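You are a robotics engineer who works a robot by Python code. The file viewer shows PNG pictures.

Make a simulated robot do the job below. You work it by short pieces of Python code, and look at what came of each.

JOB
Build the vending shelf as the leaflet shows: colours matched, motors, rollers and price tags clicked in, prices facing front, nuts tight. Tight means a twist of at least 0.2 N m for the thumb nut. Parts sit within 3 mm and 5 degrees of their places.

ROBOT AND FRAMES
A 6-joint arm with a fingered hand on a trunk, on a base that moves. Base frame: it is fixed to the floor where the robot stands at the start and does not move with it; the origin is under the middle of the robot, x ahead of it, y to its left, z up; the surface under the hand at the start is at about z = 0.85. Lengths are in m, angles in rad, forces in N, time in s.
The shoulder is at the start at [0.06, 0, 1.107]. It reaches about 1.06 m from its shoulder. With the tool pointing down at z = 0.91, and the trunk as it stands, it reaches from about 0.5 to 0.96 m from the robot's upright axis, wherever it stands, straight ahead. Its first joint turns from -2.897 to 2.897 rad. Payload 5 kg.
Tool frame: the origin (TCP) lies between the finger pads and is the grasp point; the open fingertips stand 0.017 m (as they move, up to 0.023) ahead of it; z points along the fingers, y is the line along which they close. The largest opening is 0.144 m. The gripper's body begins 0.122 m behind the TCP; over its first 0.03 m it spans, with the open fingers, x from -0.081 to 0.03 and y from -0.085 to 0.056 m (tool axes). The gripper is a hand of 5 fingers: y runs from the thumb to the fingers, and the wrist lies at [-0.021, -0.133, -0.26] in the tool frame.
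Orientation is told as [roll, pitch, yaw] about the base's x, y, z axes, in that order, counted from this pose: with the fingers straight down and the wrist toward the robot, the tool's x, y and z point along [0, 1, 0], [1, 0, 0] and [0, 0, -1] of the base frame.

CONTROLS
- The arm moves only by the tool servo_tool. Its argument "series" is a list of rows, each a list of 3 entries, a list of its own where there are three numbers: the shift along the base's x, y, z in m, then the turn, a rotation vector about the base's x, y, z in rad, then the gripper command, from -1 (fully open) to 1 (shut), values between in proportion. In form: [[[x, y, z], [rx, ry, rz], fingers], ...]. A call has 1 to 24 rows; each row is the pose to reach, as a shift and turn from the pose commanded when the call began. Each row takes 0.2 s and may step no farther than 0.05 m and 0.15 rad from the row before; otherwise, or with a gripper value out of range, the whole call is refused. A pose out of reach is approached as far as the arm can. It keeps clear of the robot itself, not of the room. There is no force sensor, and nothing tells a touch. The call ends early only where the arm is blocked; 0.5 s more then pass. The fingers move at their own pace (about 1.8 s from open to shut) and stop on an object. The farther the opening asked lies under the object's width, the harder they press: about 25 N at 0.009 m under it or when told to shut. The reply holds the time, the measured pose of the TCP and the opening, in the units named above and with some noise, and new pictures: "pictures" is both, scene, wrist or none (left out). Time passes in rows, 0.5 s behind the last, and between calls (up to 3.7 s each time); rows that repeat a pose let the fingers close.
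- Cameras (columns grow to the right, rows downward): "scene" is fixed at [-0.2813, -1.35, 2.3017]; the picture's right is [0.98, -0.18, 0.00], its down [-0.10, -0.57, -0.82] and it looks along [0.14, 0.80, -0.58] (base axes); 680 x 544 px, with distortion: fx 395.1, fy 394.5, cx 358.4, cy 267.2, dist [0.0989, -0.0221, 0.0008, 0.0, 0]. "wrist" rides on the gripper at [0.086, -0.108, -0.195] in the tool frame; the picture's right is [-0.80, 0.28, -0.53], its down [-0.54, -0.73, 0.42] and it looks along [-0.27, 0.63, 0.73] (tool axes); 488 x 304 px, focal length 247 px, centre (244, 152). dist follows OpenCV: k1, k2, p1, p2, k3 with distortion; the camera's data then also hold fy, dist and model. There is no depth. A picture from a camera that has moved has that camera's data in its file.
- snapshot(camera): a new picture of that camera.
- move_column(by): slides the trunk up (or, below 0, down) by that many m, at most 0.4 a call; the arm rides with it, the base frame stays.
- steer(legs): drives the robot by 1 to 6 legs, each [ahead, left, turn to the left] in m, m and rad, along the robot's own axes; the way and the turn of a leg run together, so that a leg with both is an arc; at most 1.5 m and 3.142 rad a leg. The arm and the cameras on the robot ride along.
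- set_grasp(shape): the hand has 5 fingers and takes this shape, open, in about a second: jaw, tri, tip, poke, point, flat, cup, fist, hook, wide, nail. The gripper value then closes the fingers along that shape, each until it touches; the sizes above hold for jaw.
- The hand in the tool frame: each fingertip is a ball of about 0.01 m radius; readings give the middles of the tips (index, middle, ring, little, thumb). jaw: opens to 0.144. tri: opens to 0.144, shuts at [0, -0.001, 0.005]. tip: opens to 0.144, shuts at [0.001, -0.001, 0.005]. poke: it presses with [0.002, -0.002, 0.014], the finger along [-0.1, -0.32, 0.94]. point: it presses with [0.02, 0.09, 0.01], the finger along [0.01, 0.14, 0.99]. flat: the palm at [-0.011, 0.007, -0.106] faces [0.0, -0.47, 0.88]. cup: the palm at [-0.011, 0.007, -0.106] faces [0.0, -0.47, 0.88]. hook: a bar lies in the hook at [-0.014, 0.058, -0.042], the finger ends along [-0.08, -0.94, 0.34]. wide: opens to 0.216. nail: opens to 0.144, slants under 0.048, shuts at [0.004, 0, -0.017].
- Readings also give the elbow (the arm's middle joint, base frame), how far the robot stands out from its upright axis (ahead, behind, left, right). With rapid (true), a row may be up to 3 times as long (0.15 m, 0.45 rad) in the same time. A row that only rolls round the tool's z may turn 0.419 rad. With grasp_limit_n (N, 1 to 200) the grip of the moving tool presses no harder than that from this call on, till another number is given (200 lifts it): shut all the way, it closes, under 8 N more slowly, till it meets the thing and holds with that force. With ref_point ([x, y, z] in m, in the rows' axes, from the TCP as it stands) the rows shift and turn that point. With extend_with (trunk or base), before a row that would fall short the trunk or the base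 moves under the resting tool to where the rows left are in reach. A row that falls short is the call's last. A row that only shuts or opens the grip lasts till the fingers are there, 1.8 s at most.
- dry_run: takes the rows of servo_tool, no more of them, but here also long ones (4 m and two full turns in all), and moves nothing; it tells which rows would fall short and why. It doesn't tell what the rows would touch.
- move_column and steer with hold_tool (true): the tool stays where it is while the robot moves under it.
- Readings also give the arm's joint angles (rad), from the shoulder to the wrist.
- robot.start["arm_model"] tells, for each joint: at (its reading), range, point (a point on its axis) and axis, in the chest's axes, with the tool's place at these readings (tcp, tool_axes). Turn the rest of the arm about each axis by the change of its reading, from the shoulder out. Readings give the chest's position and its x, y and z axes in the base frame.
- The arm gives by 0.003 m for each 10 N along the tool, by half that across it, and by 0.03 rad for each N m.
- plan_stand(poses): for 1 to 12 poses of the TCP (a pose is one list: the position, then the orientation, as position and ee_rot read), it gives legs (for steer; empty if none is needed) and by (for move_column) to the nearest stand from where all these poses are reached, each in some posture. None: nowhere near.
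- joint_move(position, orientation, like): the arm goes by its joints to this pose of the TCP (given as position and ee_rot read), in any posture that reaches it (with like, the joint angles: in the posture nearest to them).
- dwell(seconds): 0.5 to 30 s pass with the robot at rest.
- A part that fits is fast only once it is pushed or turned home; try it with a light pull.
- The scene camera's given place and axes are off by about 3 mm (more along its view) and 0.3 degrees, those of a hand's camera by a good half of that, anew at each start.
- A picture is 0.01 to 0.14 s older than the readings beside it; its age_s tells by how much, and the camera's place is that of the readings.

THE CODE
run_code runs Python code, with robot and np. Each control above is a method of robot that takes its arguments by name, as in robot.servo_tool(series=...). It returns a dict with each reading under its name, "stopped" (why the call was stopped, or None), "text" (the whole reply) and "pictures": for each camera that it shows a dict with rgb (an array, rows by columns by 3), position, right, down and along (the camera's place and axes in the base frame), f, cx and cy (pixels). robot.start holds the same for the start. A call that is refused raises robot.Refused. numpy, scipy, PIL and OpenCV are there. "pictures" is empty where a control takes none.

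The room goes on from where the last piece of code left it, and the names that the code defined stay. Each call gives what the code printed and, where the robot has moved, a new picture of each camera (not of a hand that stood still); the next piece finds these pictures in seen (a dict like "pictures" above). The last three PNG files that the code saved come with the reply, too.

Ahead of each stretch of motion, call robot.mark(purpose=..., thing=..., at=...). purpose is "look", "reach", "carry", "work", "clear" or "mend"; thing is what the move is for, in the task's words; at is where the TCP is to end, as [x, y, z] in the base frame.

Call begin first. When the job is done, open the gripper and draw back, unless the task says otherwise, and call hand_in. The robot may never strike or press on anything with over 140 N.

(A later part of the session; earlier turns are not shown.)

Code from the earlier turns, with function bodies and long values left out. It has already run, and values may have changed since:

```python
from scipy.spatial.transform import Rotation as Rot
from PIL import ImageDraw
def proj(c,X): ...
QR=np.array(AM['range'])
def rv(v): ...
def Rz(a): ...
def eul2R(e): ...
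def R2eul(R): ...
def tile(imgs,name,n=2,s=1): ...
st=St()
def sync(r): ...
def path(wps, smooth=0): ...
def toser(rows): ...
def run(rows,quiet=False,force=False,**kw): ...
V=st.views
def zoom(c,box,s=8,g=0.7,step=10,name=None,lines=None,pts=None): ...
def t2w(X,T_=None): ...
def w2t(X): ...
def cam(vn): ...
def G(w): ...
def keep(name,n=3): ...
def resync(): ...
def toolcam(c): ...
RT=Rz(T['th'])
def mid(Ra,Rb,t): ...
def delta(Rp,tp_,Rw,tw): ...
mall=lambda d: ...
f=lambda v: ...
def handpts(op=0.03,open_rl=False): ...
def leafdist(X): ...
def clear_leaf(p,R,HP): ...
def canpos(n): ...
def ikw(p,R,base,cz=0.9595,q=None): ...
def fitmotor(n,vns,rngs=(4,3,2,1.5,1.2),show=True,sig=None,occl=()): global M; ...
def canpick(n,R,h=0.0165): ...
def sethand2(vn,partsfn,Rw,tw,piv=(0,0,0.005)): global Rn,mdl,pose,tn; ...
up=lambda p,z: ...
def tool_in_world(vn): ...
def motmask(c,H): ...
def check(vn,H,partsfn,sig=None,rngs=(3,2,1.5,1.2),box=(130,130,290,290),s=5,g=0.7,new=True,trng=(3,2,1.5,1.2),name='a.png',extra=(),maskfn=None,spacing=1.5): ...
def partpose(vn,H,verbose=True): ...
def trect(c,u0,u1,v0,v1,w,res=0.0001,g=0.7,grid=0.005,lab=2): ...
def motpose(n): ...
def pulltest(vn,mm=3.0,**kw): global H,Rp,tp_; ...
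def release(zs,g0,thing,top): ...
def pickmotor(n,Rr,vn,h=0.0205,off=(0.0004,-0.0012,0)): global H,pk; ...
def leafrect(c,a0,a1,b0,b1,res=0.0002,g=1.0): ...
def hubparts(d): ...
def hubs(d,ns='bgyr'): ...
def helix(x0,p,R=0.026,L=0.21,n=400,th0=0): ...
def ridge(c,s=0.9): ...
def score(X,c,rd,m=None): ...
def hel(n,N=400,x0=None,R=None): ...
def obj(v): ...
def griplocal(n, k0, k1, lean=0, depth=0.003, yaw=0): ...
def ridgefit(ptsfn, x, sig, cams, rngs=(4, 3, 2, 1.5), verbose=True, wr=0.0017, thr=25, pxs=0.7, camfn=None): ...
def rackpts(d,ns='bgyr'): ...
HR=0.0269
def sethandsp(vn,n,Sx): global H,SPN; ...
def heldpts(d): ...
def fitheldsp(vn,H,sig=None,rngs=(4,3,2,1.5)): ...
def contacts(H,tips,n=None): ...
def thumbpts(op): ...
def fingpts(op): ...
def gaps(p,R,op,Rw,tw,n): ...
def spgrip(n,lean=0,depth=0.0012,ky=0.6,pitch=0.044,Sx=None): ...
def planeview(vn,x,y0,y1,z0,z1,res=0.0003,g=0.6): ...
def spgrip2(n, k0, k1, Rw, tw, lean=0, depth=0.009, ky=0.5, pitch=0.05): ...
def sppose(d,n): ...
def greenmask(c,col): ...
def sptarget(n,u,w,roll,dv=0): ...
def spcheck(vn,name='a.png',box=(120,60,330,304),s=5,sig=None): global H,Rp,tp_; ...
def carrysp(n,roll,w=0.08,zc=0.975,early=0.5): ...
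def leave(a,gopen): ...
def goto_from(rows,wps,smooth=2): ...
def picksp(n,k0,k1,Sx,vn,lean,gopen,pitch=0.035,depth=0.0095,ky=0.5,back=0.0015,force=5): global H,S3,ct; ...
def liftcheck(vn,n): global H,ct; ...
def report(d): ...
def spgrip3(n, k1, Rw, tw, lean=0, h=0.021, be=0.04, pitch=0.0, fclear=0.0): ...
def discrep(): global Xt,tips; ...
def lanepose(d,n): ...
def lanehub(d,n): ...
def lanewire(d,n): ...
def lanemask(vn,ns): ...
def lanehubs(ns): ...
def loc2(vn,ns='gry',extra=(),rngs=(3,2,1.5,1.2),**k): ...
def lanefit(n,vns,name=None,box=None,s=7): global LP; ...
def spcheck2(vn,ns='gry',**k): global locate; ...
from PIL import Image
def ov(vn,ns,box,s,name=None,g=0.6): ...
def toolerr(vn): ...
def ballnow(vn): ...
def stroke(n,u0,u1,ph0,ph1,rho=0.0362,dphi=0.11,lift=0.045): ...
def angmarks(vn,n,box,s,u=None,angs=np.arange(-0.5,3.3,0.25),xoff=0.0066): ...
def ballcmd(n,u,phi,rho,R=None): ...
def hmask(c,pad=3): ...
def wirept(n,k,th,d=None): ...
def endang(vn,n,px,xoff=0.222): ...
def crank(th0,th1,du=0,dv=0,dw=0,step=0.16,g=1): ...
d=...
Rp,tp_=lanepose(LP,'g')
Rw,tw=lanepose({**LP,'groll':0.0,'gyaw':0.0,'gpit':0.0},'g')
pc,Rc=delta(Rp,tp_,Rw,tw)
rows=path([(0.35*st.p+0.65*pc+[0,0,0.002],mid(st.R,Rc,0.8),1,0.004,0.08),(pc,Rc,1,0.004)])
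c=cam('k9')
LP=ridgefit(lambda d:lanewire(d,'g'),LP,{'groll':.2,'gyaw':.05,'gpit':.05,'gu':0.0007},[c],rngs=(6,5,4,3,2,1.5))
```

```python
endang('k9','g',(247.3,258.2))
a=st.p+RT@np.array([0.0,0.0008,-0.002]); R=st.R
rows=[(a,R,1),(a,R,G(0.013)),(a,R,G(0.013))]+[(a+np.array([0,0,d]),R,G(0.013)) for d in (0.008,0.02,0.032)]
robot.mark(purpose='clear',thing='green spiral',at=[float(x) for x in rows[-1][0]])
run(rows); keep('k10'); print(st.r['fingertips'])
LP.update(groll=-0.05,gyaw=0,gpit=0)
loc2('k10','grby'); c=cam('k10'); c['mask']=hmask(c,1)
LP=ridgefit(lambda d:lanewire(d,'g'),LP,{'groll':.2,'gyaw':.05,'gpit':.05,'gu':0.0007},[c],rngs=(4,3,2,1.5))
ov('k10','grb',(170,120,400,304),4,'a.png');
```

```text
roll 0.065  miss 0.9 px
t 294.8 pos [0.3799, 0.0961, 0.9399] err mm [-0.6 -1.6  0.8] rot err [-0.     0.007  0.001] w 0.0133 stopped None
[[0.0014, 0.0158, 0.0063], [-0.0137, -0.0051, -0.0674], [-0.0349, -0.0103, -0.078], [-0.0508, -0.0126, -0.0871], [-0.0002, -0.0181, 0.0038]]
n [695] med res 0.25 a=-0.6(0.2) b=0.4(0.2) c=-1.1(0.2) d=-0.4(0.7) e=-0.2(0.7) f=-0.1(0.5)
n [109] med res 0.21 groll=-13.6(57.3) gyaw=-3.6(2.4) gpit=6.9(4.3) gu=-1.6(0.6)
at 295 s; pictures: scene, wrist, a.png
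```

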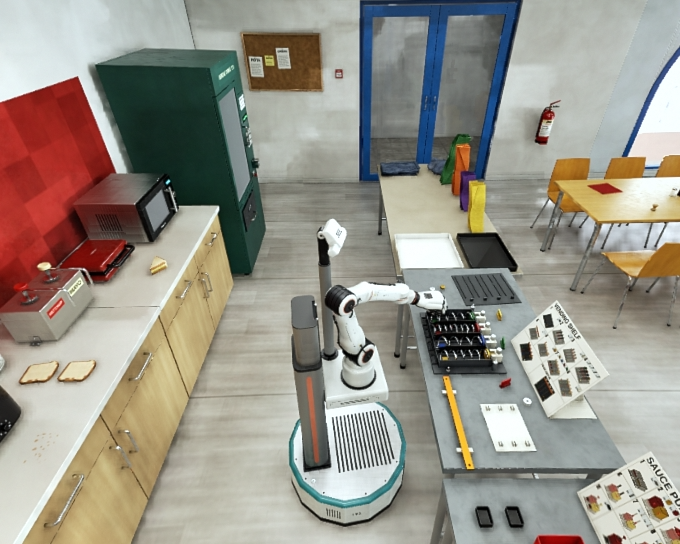

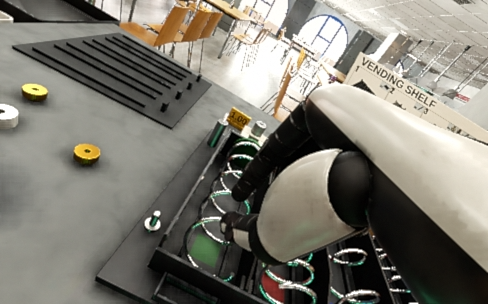

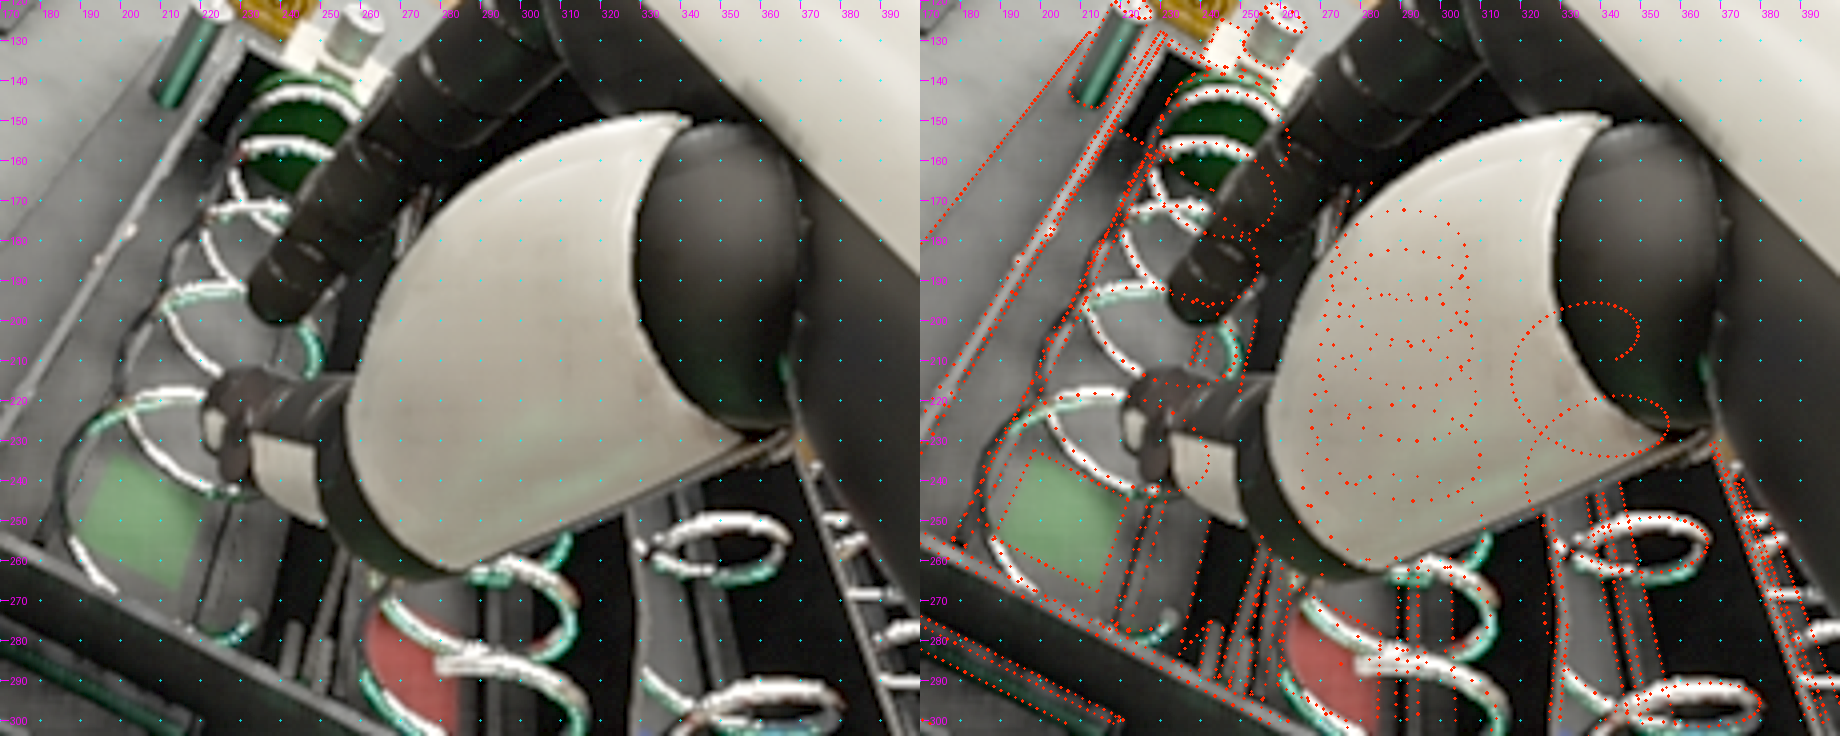

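```python
endang('k10','g',(231.3,275.7))
# wire in tool frame while pinched
d9={**LP,'groll':0.0083,'gyaw':0.0057,'gpit':-0.0104,'gu':-0.0013}
pw,Rw=tool_in_world('k9'); X=(lanewire(d9,'g')[0]-pw)@Rw; X=X[np.linalg.norm(X,axis=1)<0.02]; print((X[::2]*1000).round(1))
LP.update(ru=-0.0015,rv=-0.0003,rw=0.029,rroll=-2.5,ryaw=0.007,rpit=0.002)
def Rlean(psi,be=0.16,pit=-0.33): return RT@rv(np.array([psi,0,0]))@Rz(be)@eul2R([0,pit,0])
PIN=np.array([0.002,-0.003,-0.001])
for psi in (-0.62,0,0.58):
    R=Rlean(psi); p=wirept('r',7,2.15+2*np.pi); Rl,tl=lanepose({**LP,'rroll':0},'r'); Dm=RT@rv(np.array([psi+0.62,0,0]))@RT.T; p=tl+Dm@(p-tl)
    print(psi,(w2t(p)*1000).round(1),robot.dry_run(series=toser([(p-R@PIN,R,st.g)]))['text'][:300])
```

```text
roll -0.035  miss 0.4 px
[[-18.4   3.8   0.8]
 [-15.1   4.2  -1.8]
 [-11.5   4.4  -3.9]
 [ -7.7   4.4  -5.5]
 [ -3.7   4.2  -6.6]
 [  0.4   3.9  -7. ]
 [  4.5   3.3  -7. ]
 [  8.6   2.5  -6.4]
 [ 12.4   1.4  -5.2]
 [ 16.    0.1  -3.6]
 [ 19.3  -1.4  -1.5]]
-0.62 [-222.1   55.4   51.1] every row is in reach
fingertips at the last pose, as now bent (base frame): [[0.356, 0.03, 0.91], [0.318, 0.055, 0.973], [0.312, 0.042, 0.994], [0.308, 0.034, 1.011], [0.322, 0.025, 0.907]]
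0 [-222.1   40.1   54.6] would fall short: row 1 (row 1: joint 3 at its end (1 is at the shoulder); short by 0.056 m and 0.105 rad; no clear posture reaches the last pose from here; it does with the base -0.071 m ahead and 0.071 to the left; it does with the tool turned by [0.0, 0.262, 0.0] rad about the base axes; with ext
0.58 [-222.1   26.4   49.3] would fall short: row 1 (row 1: joint 3 at its end (1 is at the shoulder); short by 0.095 m and 0.367 rad; no clear posture reaches the last pose from here; it does with the base -0.141 m ahead and 0.141 to the left; it does with the tool turned by [-0.017, 0.436, 0.279] rad about the base axes; wit
at 295 s; pictures: scene, wrist
```

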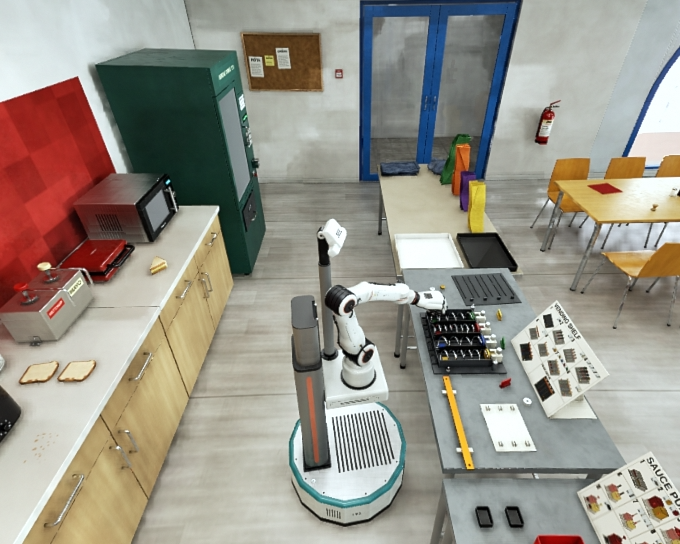

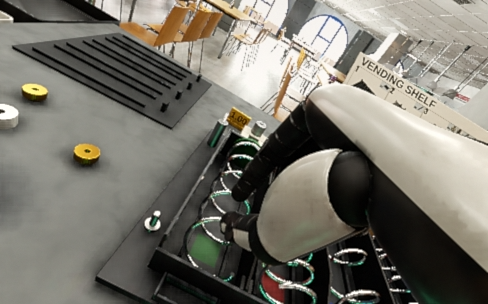

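```python
def tipov(vn,box=(205,140,295,250),s=8):
    ct=toolcam(V[vn]); im=Image.fromarray(zoom(V[vn],box,s,0.45)); d=ImageDraw.Draw(im)
    for i in (0,4):
        t=np.array(V[vn]['tips'][i]); q=(proj(ct,t)-box[:2])*s; r=0.0097*247/((t-ct['position'])@np.array(ct['along']))*s
        d.ellipse([q[0]-r,q[1]-r,q[0]+r,q[1]+r],outline=(255,255,0)); d.ellipse([q[0]-2,q[1]-2,q[0]+2,q[1]+2],fill=(255,255,0))
    return np.array(im)
tile([tipov('k10'),tipov('k7'),tipov('k9')],'a.png',3)
```

```text
at 295 s; pictures: none, as the robot has not moved
```

```python
tile([tipov('k10'),tipov('k7'),tipov('k9')],'c1.png',3)
```

```text
at 295 s; pictures: none, as the robot has not moved
```

```python
import os; print(os.getcwd(), [f for f in os.listdir('.') if f.startswith('c1')])
Image.fromarray(np.hstack([tipov('k10'),tipov('k7'),tipov('k9')])).save('c2.png')
```

```text
/workdir/runs/start0 ['c1.png']
at 295 s; pictures: none, as the robot has not moved
```

View /workdir/runs/start0/c2.png

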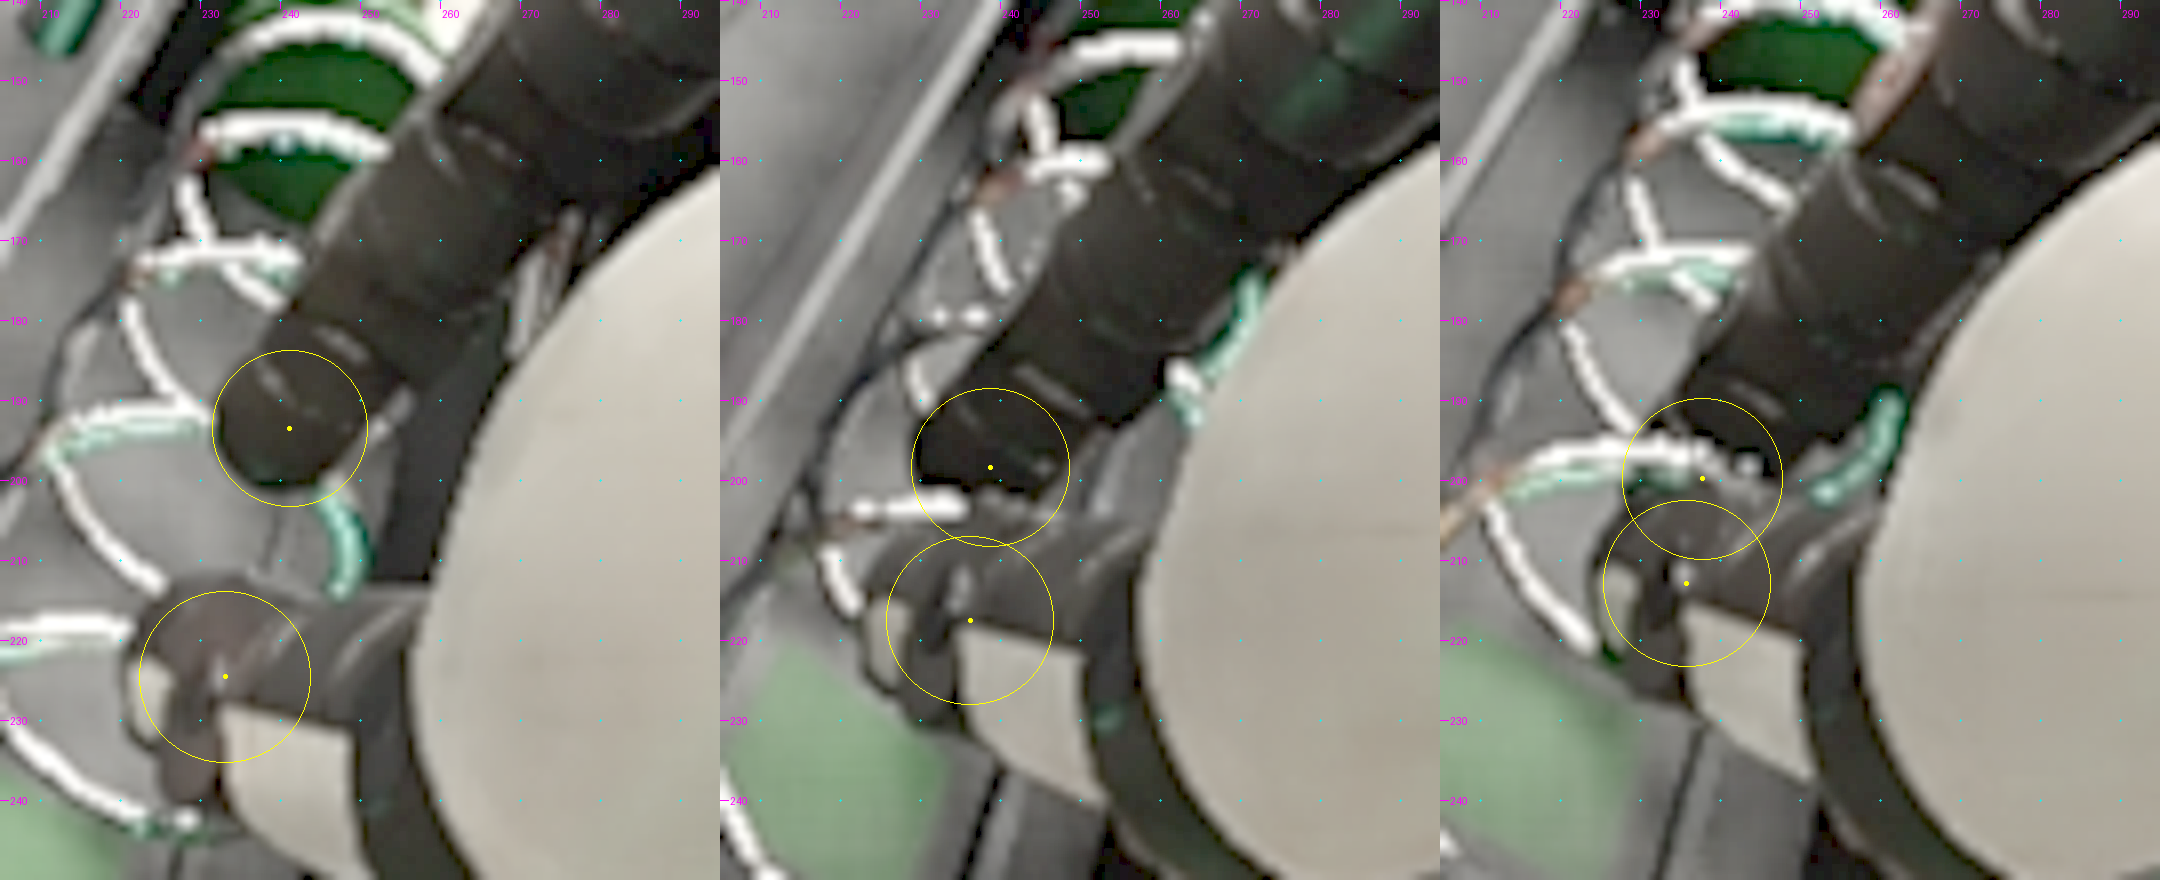

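```python
PIN=np.array([0.002,0.001,-0.0045])
def redpose(k,th0,psi0,psi,pit=-0.55):
    p=wirept('r',k,th0); Rl,tl=lanepose({**LP,'rroll':0},'r'); Dm=RT@rv(np.array([psi-psi0,0,0]))@RT.T; p=tl+Dm@(p-tl); R=Rlean(psi,0.16,pit); return p-R@PIN,R
ps=[redpose(7,2.15+2*np.pi,-0.62,psi) for psi in (-0.62,0,0.58)]
ps.append((t2w([-0.19,-0.1275,0.055]),Rlean(0.15,0.2,-0.33)))
r=robot.plan_stand(poses=[list(map(float,p))+list(map(float,R2eul(R))) for p,R in ps]); print(r['text'])
for base in [(-0.28,-0.05,0),(-0.33,-0.05,0),(-0.33,0.03,0),(-0.38,-0.03,0),(-0.30,0.08,0)]:
    print(base)
    for p,R in ps: 
        o=ikw(p,R,base); print('   ',[np.round(x,2) for x in o])
```

```text
legs: [[-0.15, 0.075, 0.0]]
by: 0.0
(-0.28, -0.05, 0)
    [array([-0.44, -0.04,  0.  ,  2.34, -2.09,  0.77,  1.41]), np.float64(0.0)]
    [array([-0.13, -0.16,  0.  ,  2.48, -2.86,  0.45,  2.81]), np.float64(0.03)]
    [array([ 0.15, -0.02,  0.  ,  2.56, -0.24, -0.92,  1.1 ]), np.float64(0.0)]
    [array([ 0.44, -0.03,  0.  ,  2.22,  1.38,  0.57, -1.84]), np.float64(0.0)]
(-0.33, -0.05, 0)
    [array([-0.39,  0.08,  0.  ,  2.21, -2.11,  0.72,  1.42]), np.float64(0.0)]
    [array([-0.11, -0.02,  0.  ,  2.34, -2.86,  0.45,  2.84]), np.float64(0.05)]
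    [array([ 0.12,  0.1 ,  0.  ,  2.41, -0.23, -0.88,  1.09]), np.float64(0.0)]
    [array([ 0.39,  0.09,  0.  ,  2.08,  1.39,  0.53, -1.79]), np.float64(0.0)]
(-0.33, 0.03, 0)
    [array([-0.19,  0.02,  0.  ,  2.28, -2.33,  0.57,  1.6 ]), np.float64(0.0)]
    [array([ 0.11, -0.02,  0.  ,  2.34, -0.2 , -0.45,  0.36]), np.float64(0.0)]
    [array([ 0.34,  0.14,  0.  ,  2.36,  2.14,  0.96, -2.37]), np.float64(0.0)]
    [array([ 0.55,  0.19,  0.  ,  1.97,  1.24,  0.68, -1.81]), np.float64(0.0)]
(-0.38, -0.03, 0)
    [array([-0.3 ,  0.18,  0.  ,  2.08, -2.15,  0.64,  1.44]), np.float64(0.0)]
    [array([-0.05,  0.1 ,  0.  ,  2.2 ,  0.19, -0.41,  0.03]), np.float64(0.0)]
    [array([ 0.16,  0.22,  0.  ,  2.26,  2.39,  0.85, -2.45]), np.float64(0.0)]
    [array([ 0.39,  0.23,  0.  ,  1.91,  1.31,  0.53, -1.71]), np.float64(0.0)]
(-0.3, 0.08, 0)
    [array([-0.06, -0.07,  0.  ,  2.38, -2.53,  0.5 ,  1.78]), np.float64(0.0)]
    [array([ 0.27, -0.07,  0.  ,  2.4 ,  2.36,  0.52, -2.78]), np.float64(0.0)]
    [array([ 0.5 ,  0.13,  0.  ,  2.38,  1.93,  1.05, -2.32]), np.float64(0.0)]
    [array([ 0.68,  0.2 ,  0.  ,  1.95,  1.16,  0.8 , -1.87]), np.float64(0.0)]
at 295 s; pictures: scene, wrist
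```

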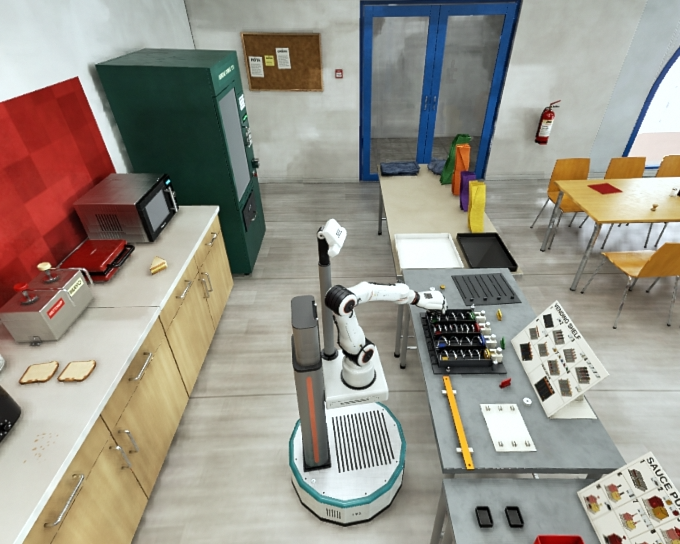

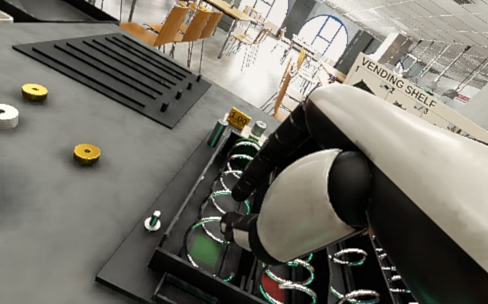

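```python
q0=np.array(st.r['joint_angles'] if 'joint_angles' in st.r else st.r['joint angles']); print(q0, QR.T.round(2))
def follow(poses,base,q,cz=0.9595):
    out=[]
    for p,R in poses:
        q,e=ikw(p,R,base,cz,q); out.append((q.copy(),e))
    return out
sweep=[redpose(7,2.15+2*np.pi,-0.62,psi) for psi in np.linspace(-0.62,0.58,9)]
for base in [(x,y,0) for x in (-0.2,-0.25,-0.3) for y in (-0.15,-0.22,-0.3,-0.38)]:
    o=follow(sweep,base,np.array([-0.6,0,0,2.2,-1.6,0.8,1.3])); Q=np.array([a for a,e in o]); E=max(e for a,e in o)
    print(base,'err %.3f'%E,'q4max %.2f q5 %.2f..%.2f q6min %.2f q7 %.2f..%.2f'%(Q[:,3].max(),Q[:,4].min(),Q[:,4].max(),Q[:,5].min(),Q[:,6].min(),Q[:,6].max()),'d bar place %.2f pick %.2f'%(np.hypot(0.561-base[0],-0.055-base[1]),np.hypot(0.277-base[0],-0.465-base[1])))
```

```text
[-0.616 -0.387  0.     2.503 -1.593  0.527  1.791] [[-2.86 -1.47  0.    0.03 -2.86 -2.86 -3.  ]
 [ 2.86  2.06  0.    2.57  2.86  2.86  3.  ]]
(-0.2, -0.15, 0) err 0.868 q4max 2.57 q5 -2.86..-2.86 q6min -0.30 q7 3.00..3.00 d bar place 0.77 pick 0.57
(-0.2, -0.22, 0) err 0.831 q4max 2.57 q5 -2.86..-2.86 q6min -0.41 q7 3.00..3.00 d bar place 0.78 pick 0.54
(-0.2, -0.3, 0) err 0.731 q4max 2.57 q5 -2.86..0.56 q6min -2.86 q7 3.00..3.00 d bar place 0.80 pick 0.50
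(-0.2, -0.38, 0) err 0.658 q4max 2.57 q5 -2.86..-0.08 q6min -1.93 q7 3.00..3.00 d bar place 0.83 pick 0.48
(-0.25, -0.15, 0) err 0.925 q4max 2.57 q5 -2.86..-2.86 q6min -0.45 q7 3.00..3.00 d bar place 0.82 pick 0.61
(-0.25, -0.22, 0) err 0.880 q4max 2.57 q5 -2.86..-2.86 q6min -0.68 q7 3.00..3.00 d bar place 0.83 pick 0.58
(-0.25, -0.3, 0) err 0.726 q4max 2.57 q5 -2.86..0.52 q6min -2.86 q7 3.00..3.00 d bar place 0.85 pick 0.55
(-0.25, -0.38, 0) err 0.626 q4max 2.57 q5 -2.86..-0.04 q6min -1.91 q7 2.99..3.00 d bar place 0.87 pick 0.53
(-0.3, -0.15, 0) err 0.940 q4max 2.57 q5 -2.86..-0.54 q6min -1.33 q7 3.00..3.00 d bar place 0.87 pick 0.66
(-0.3, -0.22, 0) err 0.812 q4max 2.57 q5 -2.86..-0.27 q6min -1.69 q7 2.81..3.00 d bar place 0.88 pick 0.63
(-0.3, -0.3, 0) err 0.598 q4max 2.57 q5 -2.86..-0.24 q6min -1.72 q7 2.97..3.00 d bar place 0.90 pick 0.60
(-0.3, -0.38, 0) err 0.614 q4max 2.57 q5 -2.86..-0.08 q6min -1.82 q7 2.91..3.00 d bar place 0.92 pick 0.58
at 295 s; pictures: none, as the robot has not moved
```

```python
res=[]
for pit in (-0.55,-0.45):
  for lo in (-0.62,-0.8):
    sweep=[redpose(7,2.15+2*np.pi,lo,psi,pit) for psi in np.linspace(lo,lo+1.2,9)]
    for cz in (0.96,0.85,0.75,0.65):
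      for base in [(x,y,0) for x in (-0.25,-0.32,-0.4) for y in (0.05,-0.11,-0.25)]:
        o=follow(sweep,base,np.array([-0.4,0,0,2.2,-1.6,0.8,1.3]),cz); Q=np.array([a for a,e in o]); E=max(e for a,e in o)
        if E<1e-3: res.append((pit,lo,cz,base[:2],'q2 %.2f q4max %.2f q5 %.2f..%.2f q6min %.2f q7 %.2f..%.2f'%(Q[:,1].min(),Q[:,3].max(),Q[:,4].min(),Q[:,4].max(),Q[:,5].min(),Q[:,6].min(),Q[:,6].max())))
for x in res: print(x)
```

```text
at 295 s; pictures: none, as the robot has not moved
```

```python
sweep=[redpose(7,2.15+2*np.pi,-0.62,psi,-0.55) for psi in np.linspace(-0.62,0.58,9)]
for cz,base in [(0.96,(-0.32,-0.11,0)),(0.7,(-0.32,-0.11,0)),(0.7,(-0.4,0.05,0))]:
    print(cz,base)
    for a,e in follow(sweep,base,np.array([-0.4,0,0,2.2,-1.6,0.8,1.3]),cz): print('  ',a.round(2),round(e,3))
print([R2eul(R).round(2) for p,R in sweep])
```

```text
0.96 (-0.32, -0.11, 0)
   [-2.86 -0.92  0.    2.57 -2.86 -0.59  3.  ] 0.656
   [-2.86 -1.14  0.    2.57 -2.86 -0.54  3.  ] 0.725
   [-2.86 -1.47  0.    2.57 -2.86 -0.33  3.  ] 0.781
   [-2.86 -1.47  0.    2.57 -2.86 -0.39  3.  ] 0.815
   [-2.86 -1.47  0.    2.57 -2.86 -0.45  3.  ] 0.855
   [-2.86 -1.47  0.    2.57 -2.86 -0.53  3.  ] 0.902
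   [-2.26 -1.47  0.    2.57 -0.71 -1.04  3.  ] 0.802
   [-2.3  -1.47  0.    2.57 -0.68 -1.16  3.  ] 0.813
   [-2.31 -1.47  0.    2.57 -0.66 -1.25  3.  ] 0.825
0.7 (-0.32, -0.11, 0)
   [-2.6  -0.57  0.    2.37 -2.86 -0.14  3.  ] 0.35
   [-2.56 -0.57  0.    2.34 -2.86 -0.16  3.  ] 0.375
   [-2.52 -0.58  0.    2.3  -2.86 -0.16  3.  ] 0.403
   [-2.48 -0.58  0.    2.26 -2.86 -0.15  3.  ] 0.433
   [-2.42 -0.61  0.    2.28 -2.74 -0.23  3.  ] 0.45
   [-2.34 -0.66  0.    2.33 -2.54 -0.36  3.  ] 0.45
   [-2.25 -0.7   0.    2.42 -2.23 -0.5   3.  ] 0.415
   [-2.15 -0.75  0.    2.57 -1.52 -0.66  3.  ] 0.261
   [-2.11 -0.78  0.    2.57 -0.51 -0.68  2.99] 0.091
0.7 (-0.4, 0.05, 0)
   [-2.21 -0.42  0.    2.14 -2.84 -0.23  3.  ] 0.289
   [-2.14 -0.45  0.    2.16 -2.6  -0.31  3.  ] 0.269
   [-2.07 -0.47  0.    2.18 -2.32 -0.38  3.  ] 0.235
   [-1.99 -0.49  0.    2.22 -1.98 -0.43  3.  ] 0.18
   [-1.93 -0.5   0.    2.26 -1.61 -0.46  3.  ] 0.111
   [-1.87 -0.5   0.    2.3  -1.25 -0.44  3.  ] 0.041
   [-1.81 -0.49  0.    2.33 -0.96 -0.39  2.95] 0.0
   [-1.77 -0.48  0.    2.36 -0.73 -0.33  2.81] 0.0
   [-1.73 -0.47  0.    2.4  -0.55 -0.25  2.71] 0.0
[array([-0.66, -0.35,  0.31]), array([-0.51, -0.42,  0.26]), array([-0.36, -0.47,  0.19]), array([-0.19, -0.51,  0.11]), array([-0.02, -0.55,  0.03]), array([ 0.15, -0.57, -0.06]), array([ 0.33, -0.57, -0.16]), array([ 0.51, -0.56, -0.26]), array([ 0.68, -0.54, -0.35])]
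at 295 s; pictures: none, as the robot has not moved
```

```python
am=robot.start['arm_model']
q0=np.array(am['at'])
res=[]
for pit in (-0.55,):
  for lo in (-0.62,-0.8):
    sweep=[redpose(7,2.15+2*np.pi,lo,psi,pit) for psi in np.linspace(lo,lo+1.2,9)]
    for cz in (0.96,0.85,0.72):
      for base in [(x,y,0) for x in (-0.25,-0.32,-0.4) for y in (0.05,-0.11,-0.25,-0.35)]:
        o=follow(sweep,base,np.array([-0.4,0,0,2.2,-1.6,0.8,1.3]),cz); Q=np.array([a for a,e in o]); E=max(e for a,e in o)
        if E<1e-3: res.append((pit,lo,cz,base[:2],'q2 %.2f q4max %.2f q5 %.2f..%.2f q6min %.2f q7 %.2f..%.2f'%(Q[:,1].min(),Q[:,3].max(),Q[:,4].min(),Q[:,4].max(),Q[:,5].min(),Q[:,6].min(),Q[:,6].max())))
for x in res: print(x)
```

```text
(-0.55, -0.62, 0.85, (-0.25, 0.05), 'q2 -0.43 q4max 2.45 q5 -1.85..-0.97 q6min -0.85 q7 0.89..1.71')
(-0.55, -0.62, 0.85, (-0.25, -0.25), 'q2 -0.25 q4max 2.44 q5 -2.53..-1.65 q6min 0.55 q7 0.84..2.97')
(-0.55, -0.62, 0.85, (-0.25, -0.35), 'q2 -0.08 q4max 2.27 q5 -2.27..-1.64 q6min 0.75 q7 0.75..2.72')
(-0.55, -0.62, 0.85, (-0.32, 0.05), 'q2 -0.22 q4max 2.28 q5 -1.71..-0.83 q6min -0.78 q7 0.66..1.63')
(-0.55, -0.62, 0.85, (-0.32, -0.35), 'q2 0.06 q4max 2.11 q5 -2.37..-1.60 q6min 0.64 q7 0.71..2.81')
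(-0.55, -0.62, 0.85, (-0.4, 0.05), 'q2 0.01 q4max 2.06 q5 -1.69..-0.53 q6min -0.70 q7 0.36..1.59')
(-0.55, -0.62, 0.85, (-0.4, -0.35), 'q2 0.23 q4max 1.90 q5 -2.43..-1.53 q6min 0.52 q7 0.61..2.88')
(-0.55, -0.62, 0.72, (-0.25, 0.05), 'q2 -0.48 q4max 2.23 q5 -1.01..1.31 q6min 0.41 q7 -1.29..0.13')
(-0.55, -0.62, 0.72, (-0.25, -0.11), 'q2 -0.53 q4max 2.31 q5 -1.42..1.37 q6min 0.14 q7 -0.89..0.75')
(-0.55, -0.62, 0.72, (-0.25, -0.25), 'q2 -0.40 q4max 2.21 q5 -1.69..-1.35 q6min 0.38 q7 0.46..2.17')
(-0.55, -0.62, 0.72, (-0.25, -0.35), 'q2 -0.21 q4max 2.06 q5 -1.75..-1.46 q6min 0.65 q7 0.40..2.16')
(-0.55, -0.62, 0.72, (-0.32, 0.05), 'q2 -0.28 q4max 2.08 q5 -1.01..1.40 q6min 0.35 q7 -1.32..0.16')
(-0.55, -0.62, 0.72, (-0.32, -0.11), 'q2 -0.31 q4max 2.15 q5 -1.37..1.78 q6min 0.09 q7 -1.31..0.71')
(-0.55, -0.62, 0.72, (-0.32, -0.25), 'q2 -0.21 q4max 2.06 q5 -1.83..-1.28 q6min 0.28 q7 0.42..2.34')
(-0.55, -0.62, 0.72, (-0.32, -0.35), 'q2 -0.06 q4max 1.92 q5 -1.76..-1.38 q6min 0.52 q7 0.34..2.21')
(-0.55, -0.62, 0.72, (-0.4, 0.05), 'q2 -0.06 q4max 1.87 q5 -0.98..1.45 q6min 0.33 q7 -1.30..0.14')
(-0.55, -0.62, 0.72, (-0.4, -0.11), 'q2 -0.08 q4max 1.94 q5 -1.30..1.86 q6min 0.10 q7 -1.40..0.63')
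(-0.55, -0.62, 0.72, (-0.4, -0.25), 'q2 -0.00 q4max 1.85 q5 -1.91..-1.17 q6min 0.19 q7 0.34..2.44')
(-0.55, -0.62, 0.72, (-0.4, -0.35), 'q2 0.12 q4max 1.71 q5 -1.72..-1.28 q6min 0.40 q7 0.22..2.20')
(-0.55, -0.8, 0.96, (-0.25, -0.25), 'q2 -0.03 q4max 2.48 q5 -2.68..-1.83 q6min 0.77 q7 0.95..2.92')
(-0.55, -0.8, 0.96, (-0.25, -0.35), 'q2 0.13 q4max 2.30 q5 -2.41..-1.76 q6min 0.89 q7 0.82..2.72')
(-0.55, -0.8, 0.96, (-0.32, -0.25), 'q2 0.11 q4max 2.31 q5 -2.78..-1.83 q6min 0.68 q7 0.92..3.00')
(-0.55, -0.8, 0.96, (-0.32, -0.35), 'q2 0.25 q4max 2.14 q5 -2.48..-1.75 q6min 0.78 q7 0.77..2.77')
(-0.55, -0.8, 0.96, (-0.4, -0.35), 'q2 0.39 q4max 1.92 q5 -2.52..-1.70 q6min 0.66 q7 0.67..2.80')
(-0.55, -0.8, 0.85, (-0.25, 0.05), 'q2 -0.43 q4max 2.44 q5 -2.09..-1.09 q6min -0.69 q7 0.78..1.89')
(-0.55, -0.8, 0.85, (-0.25, -0.25), 'q2 -0.25 q4max 2.38 q5 -2.21..-1.65 q6min 0.55 q7 0.65..2.52')
(-0.55, -0.8, 0.85, (-0.25, -0.35), 'q2 -0.07 q4max 2.20 q5 -2.05..-1.64 q6min 0.75 q7 0.55..2.35')
(-0.55, -0.8, 0.85, (-0.32, 0.05), 'q2 -0.22 q4max 2.27 q5 -1.79..-0.63 q6min -0.62 q7 0.43..1.51')
(-0.55, -0.8, 0.85, (-0.32, -0.25), 'q2 -0.08 q4max 2.21 q5 -2.36..-1.62 q6min 0.47 q7 0.62..2.67')
(-0.55, -0.8, 0.85, (-0.32, -0.35), 'q2 0.07 q4max 2.05 q5 -2.10..-1.60 q6min 0.64 q7 0.50..2.41')
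(-0.55, -0.8, 0.85, (-0.4, -0.25), 'q2 0.11 q4max 1.99 q5 -2.46..-1.56 q6min 0.39 q7 0.55..2.77')
(-0.55, -0.8, 0.85, (-0.4, -0.35), 'q2 0.24 q4max 1.84 q5 -2.12..-1.53 q6min 0.52 q7 0.40..2.43')
(-0.55, -0.8, 0.72, (-0.25, 0.05), 'q2 -0.48 q4max 2.19 q5 -1.25..1.16 q6min 0.41 q7 -1.23..0.15')
(-0.55, -0.8, 0.72, (-0.25, -0.11), 'q2 -0.52 q4max 2.25 q5 -1.53..0.13 q6min 0.15 q7 0.20..0.73')
(-0.55, -0.8, 0.72, (-0.25, -0.25), 'q2 -0.37 q4max 2.14 q5 -1.63..-1.34 q6min 0.49 q7 0.29..1.71')
(-0.55, -0.8, 0.72, (-0.25, -0.35), 'q2 -0.18 q4max 1.98 q5 -1.67..-1.46 q6min 0.73 q7 0.20..1.79')
(-0.55, -0.8, 0.72, (-0.32, 0.05), 'q2 -0.28 q4max 2.04 q5 -1.24..1.23 q6min 0.36 q7 -1.24..0.18')
(-0.55, -0.8, 0.72, (-0.32, -0.11), 'q2 -0.31 q4max 2.09 q5 -1.48..0.55 q6min 0.10 q7 -0.20..0.70')
(-0.55, -0.8, 0.72, (-0.32, -0.25), 'q2 -0.19 q4max 1.99 q5 -1.57..-1.28 q6min 0.37 q7 0.26..1.75')
(-0.55, -0.8, 0.72, (-0.32, -0.35), 'q2 -0.04 q4max 1.83 q5 -1.61..-1.38 q6min 0.60 q7 0.15..1.79')
(-0.55, -0.8, 0.72, (-0.4, 0.05), 'q2 -0.06 q4max 1.83 q5 -1.21..1.26 q6min 0.33 q7 -1.21..0.15')
(-0.55, -0.8, 0.72, (-0.4, -0.11), 'q2 -0.08 q4max 1.88 q5 -1.42..0.84 q6min 0.10 q7 -0.50..0.61')
(-0.55, -0.8, 0.72, (-0.4, -0.25), 'q2 0.01 q4max 1.78 q5 -1.50..-1.16 q6min 0.28 q7 0.17..1.69')
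(-0.55, -0.8, 0.72, (-0.4, -0.35), 'q2 0.14 q4max 1.63 q5 -1.54..-1.28 q6min 0.49 q7 0.01..1.72')
at 295 s; pictures: none, as the robot has not moved
```

```python
PS0=-0.75
pg,Rg=redpose(7,2.15+2*np.pi,PS0,PS0)
appr=Rg@np.array([0,np.sin(0.75),-np.cos(0.75)])   # back along the index's end link
print((RT.T@appr).round(2))
hov=pg+appr*0.04
rows=path([(st.p+[0,-0.01,0.012],mid(st.R,Rg,0.15),G(0.009),0.02),(hov,Rg,G(0.009),0.03)],1)
for p,R,g in rows: print((w2t(p)*1000).round(0),end=' ')
robot.mark(purpose='mend',thing='red spiral',at=[float(x) for x in hov])
run(rows)
b=st.r['robot x, y, heading'] if 'robot x, y, heading' in st.r else None; print([k for k in st.r.keys()])
```

```text
[0.2  0.69 0.7 ]
[-187.  120.   85.] [-188.  115.   89.] [-191.  109.   88.] [-195.  103.   86.] [-199.   97.   84.] [-204.   91.   82.] [-208.   85.   79.] [-212.   79.   77.] t 296.9 pos [0.348, 0.0535, 0.9382] err mm [-1.5 -1.9  1. ] rot err [0.002 0.003 0.003] w 0.0082 stopped None
['stopped', 'text', 'time_s', 'position', 'ee_rot', 'gripper_width', 'shape', 'fingertips', 'joint angles', 'elbow', "joints allow a turn about the tool's z of", 'trunk travel left (down, up)', 'robot x, y, heading', 'stands out', 'chest position', 'chest axes', 'pictures']
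at 297 s; pictures: scene, wrist
```

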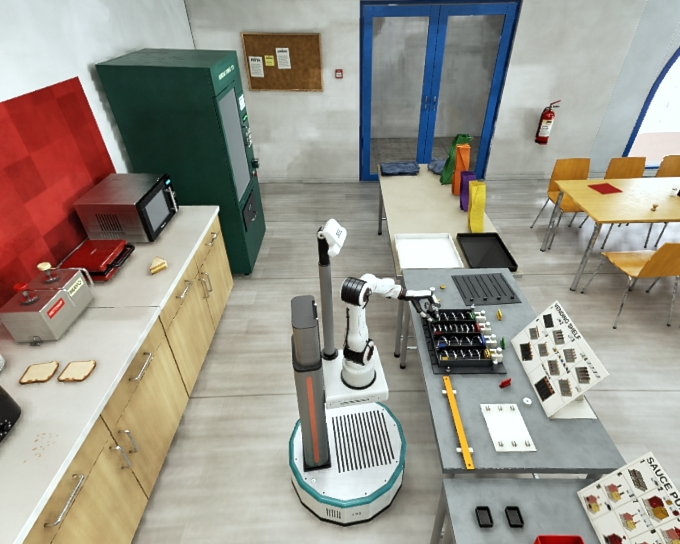

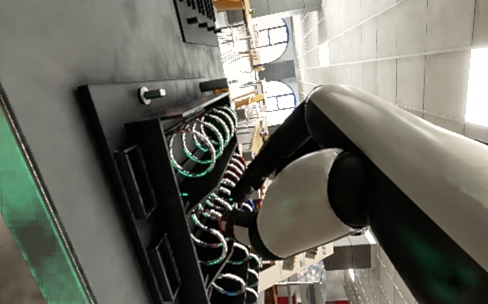

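```python
keep('k11'); print(st.r['joint angles'])
robot.mark(purpose='mend',thing='red spiral',at=[float(x) for x in st.p])
g=st.g; r=robot.steer(legs=[[-0.125,-0.22,0.0]],hold_tool=True); print(r['text']); sync(r); st.g=g; resync()
keep('k12'); LP.update(gu=-0.0016,gv=0,gw=0.0288,groll=-0.03,gyaw=-0.003,gpit=0.003)
def cammask(vn):
    return lanemask(vn,'grby')
loc2('k12','grby'); ov('k12','grby',(110,100,300,304),5,'d1.png');
```

```text
[-0.953, -0.199, 0.0, 2.438, -1.806, 1.283, 0.979]
time_s: 302.4
position: [0.3469, 0.0592, 0.9365]
ee_rot: [-0.778, -0.289, 0.358]
gripper_width: 0.0083
shape: tip
fingertips: [[0.0016, 0.0139, 0.0057], [-0.0137, -0.0051, -0.0674], [-0.0349, -0.0103, -0.078], [-0.0508, -0.0126, -0.0871], [0.0002, -0.0161, 0.0052]]
joint angles: [-0.997, 0.456, 0.0, 1.634, -1.735, 1.36, 0.796]
elbow: [-0.089, -0.1695, 1.2615]
trunk travel left (down, up): [-0.37, 0.22]
robot x, y, heading: [-0.2506, -0.3301, 0.002]
stands out: [0.64, 0.319, 0.553, 0.319]
chest position: [-0.2501, -0.3269, 0.9613]
chest axes: [[1.0, 0.006, -0.0007], [-0.006, 1.0, -0.0018], [0.0007, 0.0018, 1.0]]
resync [-0.8  1.2 -1.6] [ 0.0007  0.0014 -0.0003]
n [698] med res 0.41 a=-0.9(0.2) b=0.4(0.2) c=0.6(0.2) d=0.3(0.6) e=-1.3(0.7) f=1.3(0.5)
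at 302 s; pictures: scene, wrist, d1.png
```

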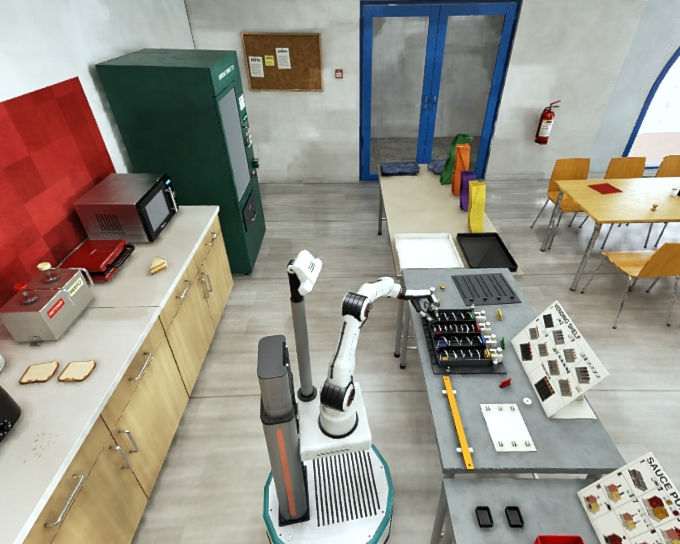

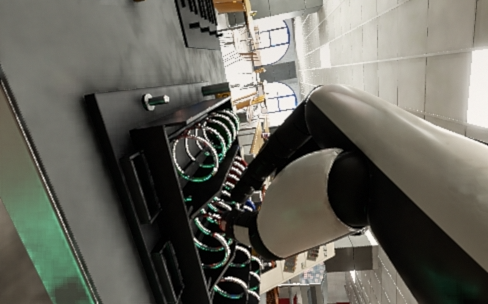

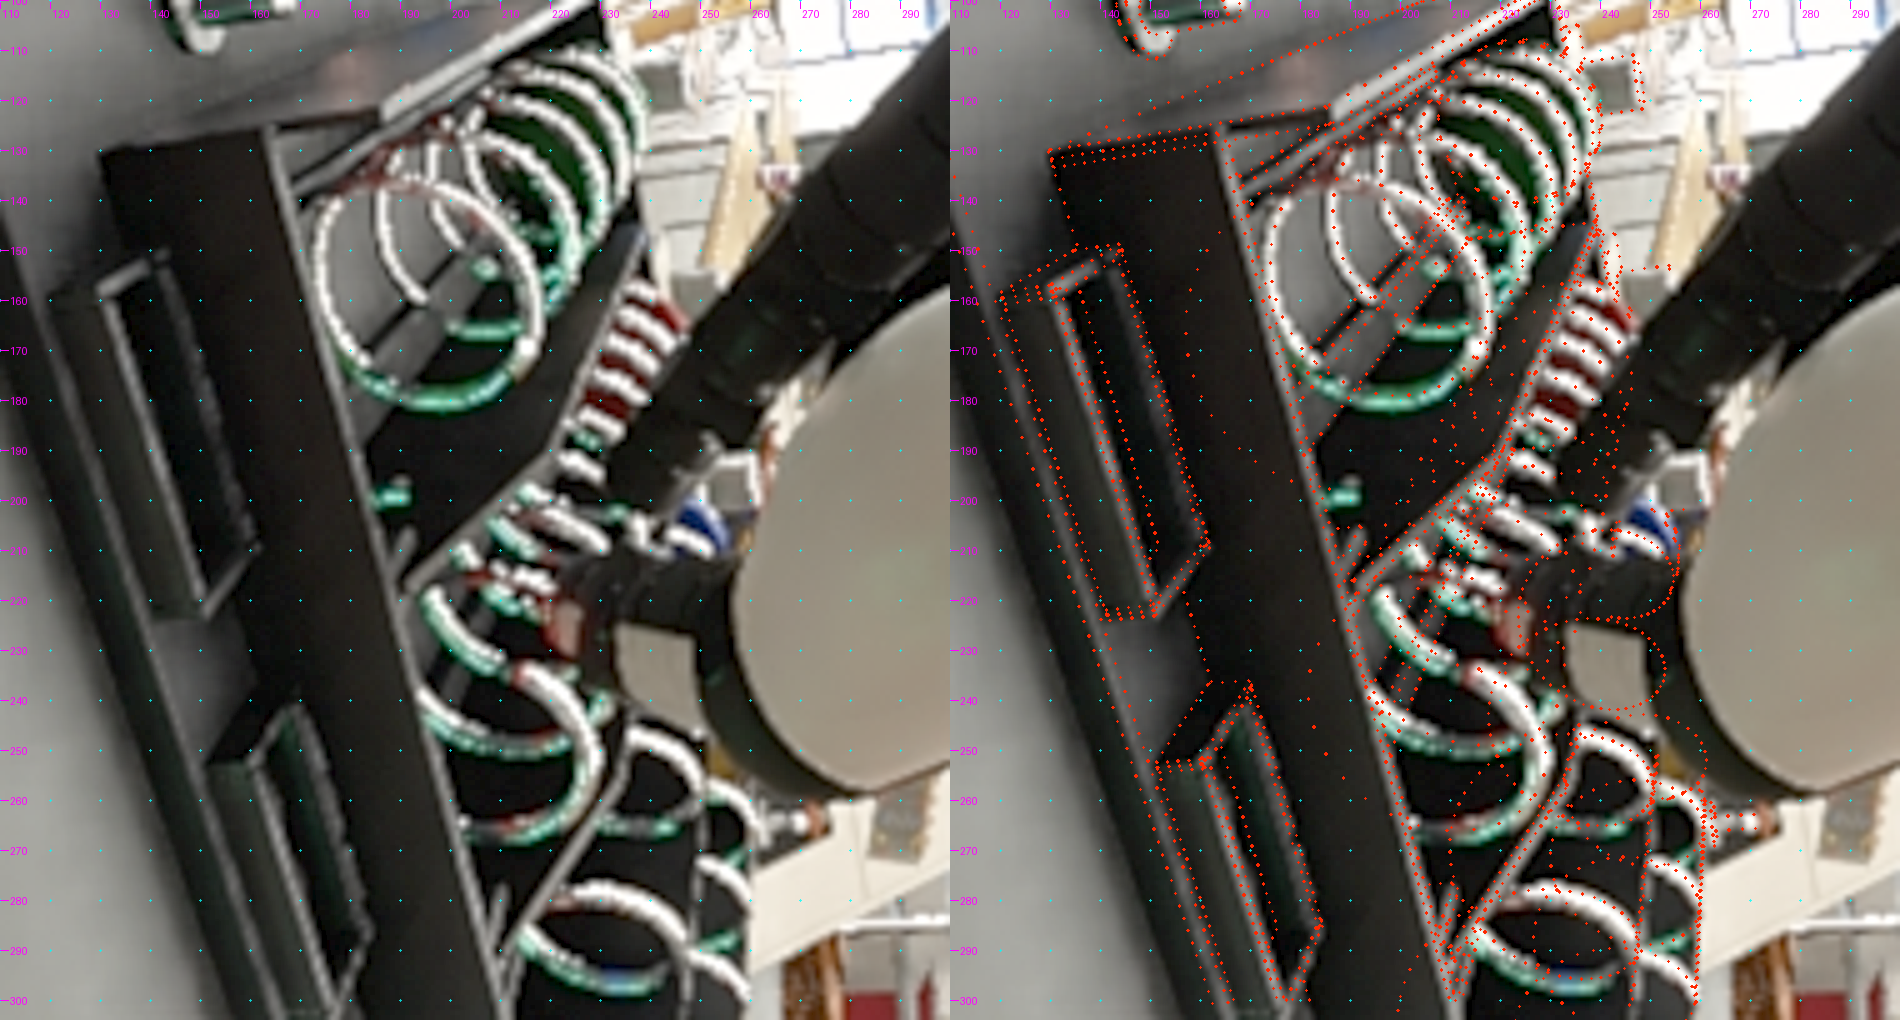

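```python
c=cam('k12'); c['mask']=hmask(c,1)
LP=ridgefit(lambda d:lanewire(d,'g'),LP,{'groll':.1,'gyaw':.02,'gpit':.02,'gu':0.0007},[c],rngs=(3,2,1.5))
endang('k12','g',(189.8,199.3))
LP=ridgefit(lambda d:lanewire(d,'r'),LP,{'rroll':.1,'ryaw':.02,'rpit':.02,'ru':0.0007},[c],rngs=(3,2,1.5))
endang('k12','r',(213.5,234.8))
print((w2t(wirept('r',7,2.15+2*np.pi))*1000).round(1))
pw,Rw=tool_in_world('k12'); OFF=pw-st.p; print((RT.T@OFF*1000).round(1), Rot.from_matrix(Rw@st.R.T).as_rotvec().round(4))
# clearance of index link and thumb to the wire along the approach
def capdist(a,b,X):
    d=b-a; t=np.clip((X-a)@d/(d@d),0,1); return np.linalg.norm(X-(a+t[:,None]*d),axis=1)
W=hel('r',3000,LP['x0'])@lanepose(LP,'r')[0].T+lanepose(LP,'r')[1]
def clear(p,R,tips,sl=0.92,slt=0.62):
    i0=p+R@np.array(tips[0]); i1=i0+R@np.array([0,np.sin(sl),-np.cos(sl)])*0.025
    t0=p+R@np.array(tips[4]); t1=t0+R@np.array([0,-np.sin(slt),-np.cos(slt)])*0.03
    di=capdist(i0,i1,W); dt=capdist(t0,t1,W); u=(W-t2w([0,0,0]))@RT[:,0]; ui=w2t(i0)[0]
    return 'idx front %.1f rear %.1f thumb %.1f'%((di[u<ui+0.002].min()-0.0114)*1e3,(di[u>ui+0.002].min()-0.0114)*1e3,(dt.min()-0.0117)*1e3),(w2t(i0)*1000).round(0),(w2t(t0)*1000).round(0)
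tips=st.r['fingertips']
for pin in ([0.001,0.003,-0.004],[0.001,0.0045,-0.005]):
  for ap in (0.55,0.75,0.92):
    print(pin,ap); PIN=np.array(pin); pg,Rg=redpose(7,2.15+2*np.pi,PS0,PS0); appr=Rg@np.array([0,np.sin(ap),-np.cos(ap)])
    for s in (0.012,0.008,0.004,0): print('   ',s,clear(pg+appr*s,Rg,tips))
```

```text
n [144] med res 0.24 groll=-10.4(85.4) gyaw=-0.9(1.8) gpit=2.9(2.0) gu=-1.7(0.6)
roll -0.090  miss 1.2 px
n [62] med res 0.24 rroll=-2480.0(94.5) ryaw=5.9(3.8) rpit=6.4(2.2) ru=-1.7(0.6)
roll -2.405  miss 1.1 px
[-222.5   55.7   50.1]
[-0.7  0.5  0.8] [ 0.0003 -0.0013  0.0013]
[0.001, 0.003, -0.004] 0.55
    0.012 ('idx front 5.7 rear 3.7 thumb 1.1', array([-208.,   64.,   55.]), array([-234.,   50.,   48.]))
    0.008 ('idx front 3.9 rear 1.8 thumb 3.1', array([-208.,   61.,   52.]), array([-234.,   47.,   45.]))
    0.004 ('idx front 3.0 rear 0.4 thumb 5.8', array([-208.,   59.,   49.]), array([-234.,   44.,   42.]))
    0 ('idx front 3.2 rear -1.1 thumb 8.7', array([-208.,   56.,   46.]), array([-234.,   42.,   39.]))
[0.001, 0.003, -0.004] 0.75
    0.012 ('idx front 7.6 rear 1.7 thumb -0.9', array([-206.,   64.,   55.]), array([-231.,   50.,   47.]))
    0.008 ('idx front 5.4 rear 0.3 thumb 2.1', array([-207.,   62.,   52.]), array([-232.,   47.,   44.]))
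    0.004 ('idx front 3.8 rear -0.4 thumb 5.3', array([-208.,   59.,   49.]), array([-233.,   44.,   42.]))
    0 ('idx front 3.2 rear -1.1 thumb 8.7', array([-208.,   56.,   46.]), array([-234.,   42.,   39.]))
[0.001, 0.003, -0.004] 0.92
    0.012 ('idx front 9.1 rear -0.1 thumb -2.2', array([-204.,   64.,   54.]), array([-229.,   50.,   47.]))
    0.008 ('idx front 6.5 rear -1.1 thumb 1.4', array([-206.,   61.,   51.]), array([-231.,   47.,   44.]))
    0.004 ('idx front 4.4 rear -1.1 thumb 5.1', array([-207.,   59.,   49.]), array([-232.,   44.,   41.]))
    0 ('idx front 3.2 rear -1.1 thumb 8.7', array([-208.,   56.,   46.]), array([-234.,   42.,   39.]))
[0.001, 0.0045, -0.005] 0.55
    0.012 ('idx front 4.2 rear 3.5 thumb 2.5', array([-209.,   63.,   54.]), array([-234.,   49.,   46.]))
    0.008 ('idx front 2.7 rear 1.9 thumb 4.7', array([-209.,   60.,   51.]), array([-234.,   46.,   44.]))
    0.004 ('idx front 2.2 rear 0.5 thumb 7.4', array([-209.,   58.,   48.]), array([-234.,   43.,   41.]))
    0 ('idx front 2.9 rear -1.0 thumb 10.3', array([-209.,   55.,   45.]), array([-234.,   40.,   38.]))
[0.001, 0.0045, -0.005] 0.75
    0.012 ('idx front 6.2 rear 1.3 thumb 0.6', array([-207.,   63.,   53.]), array([-232.,   49.,   46.]))
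    0.008 ('idx front 4.2 rear 0.4 thumb 3.7', array([-208.,   60.,   51.]), array([-233.,   46.,   43.]))
    0.004 ('idx front 3.0 rear -0.3 thumb 7.0', array([-208.,   58.,   48.]), array([-234.,   43.,   41.]))
    0 ('idx front 2.9 rear -1.0 thumb 10.3', array([-209.,   55.,   45.]), array([-234.,   40.,   38.]))
[0.001, 0.0045, -0.005] 0.92
    0.012 ('idx front 7.8 rear -0.6 thumb -0.5', array([-205.,   63.,   53.]), array([-230.,   49.,   45.]))
    0.008 ('idx front 5.4 rear -1.0 thumb 3.1', array([-206.,   60.,   50.]), array([-232.,   46.,   43.]))
    0.004 ('idx front 3.7 rear -1.0 thumb 6.7', array([-208.,   58.,   48.]), array([-233.,   43.,   40.]))
    0 ('idx front 2.9 rear -1.0 thumb 10.3', array([-209.,   55.,   45.]), array([-234.,   40.,   38.]))
at 302 s; pictures: none, as the robot has not moved
```

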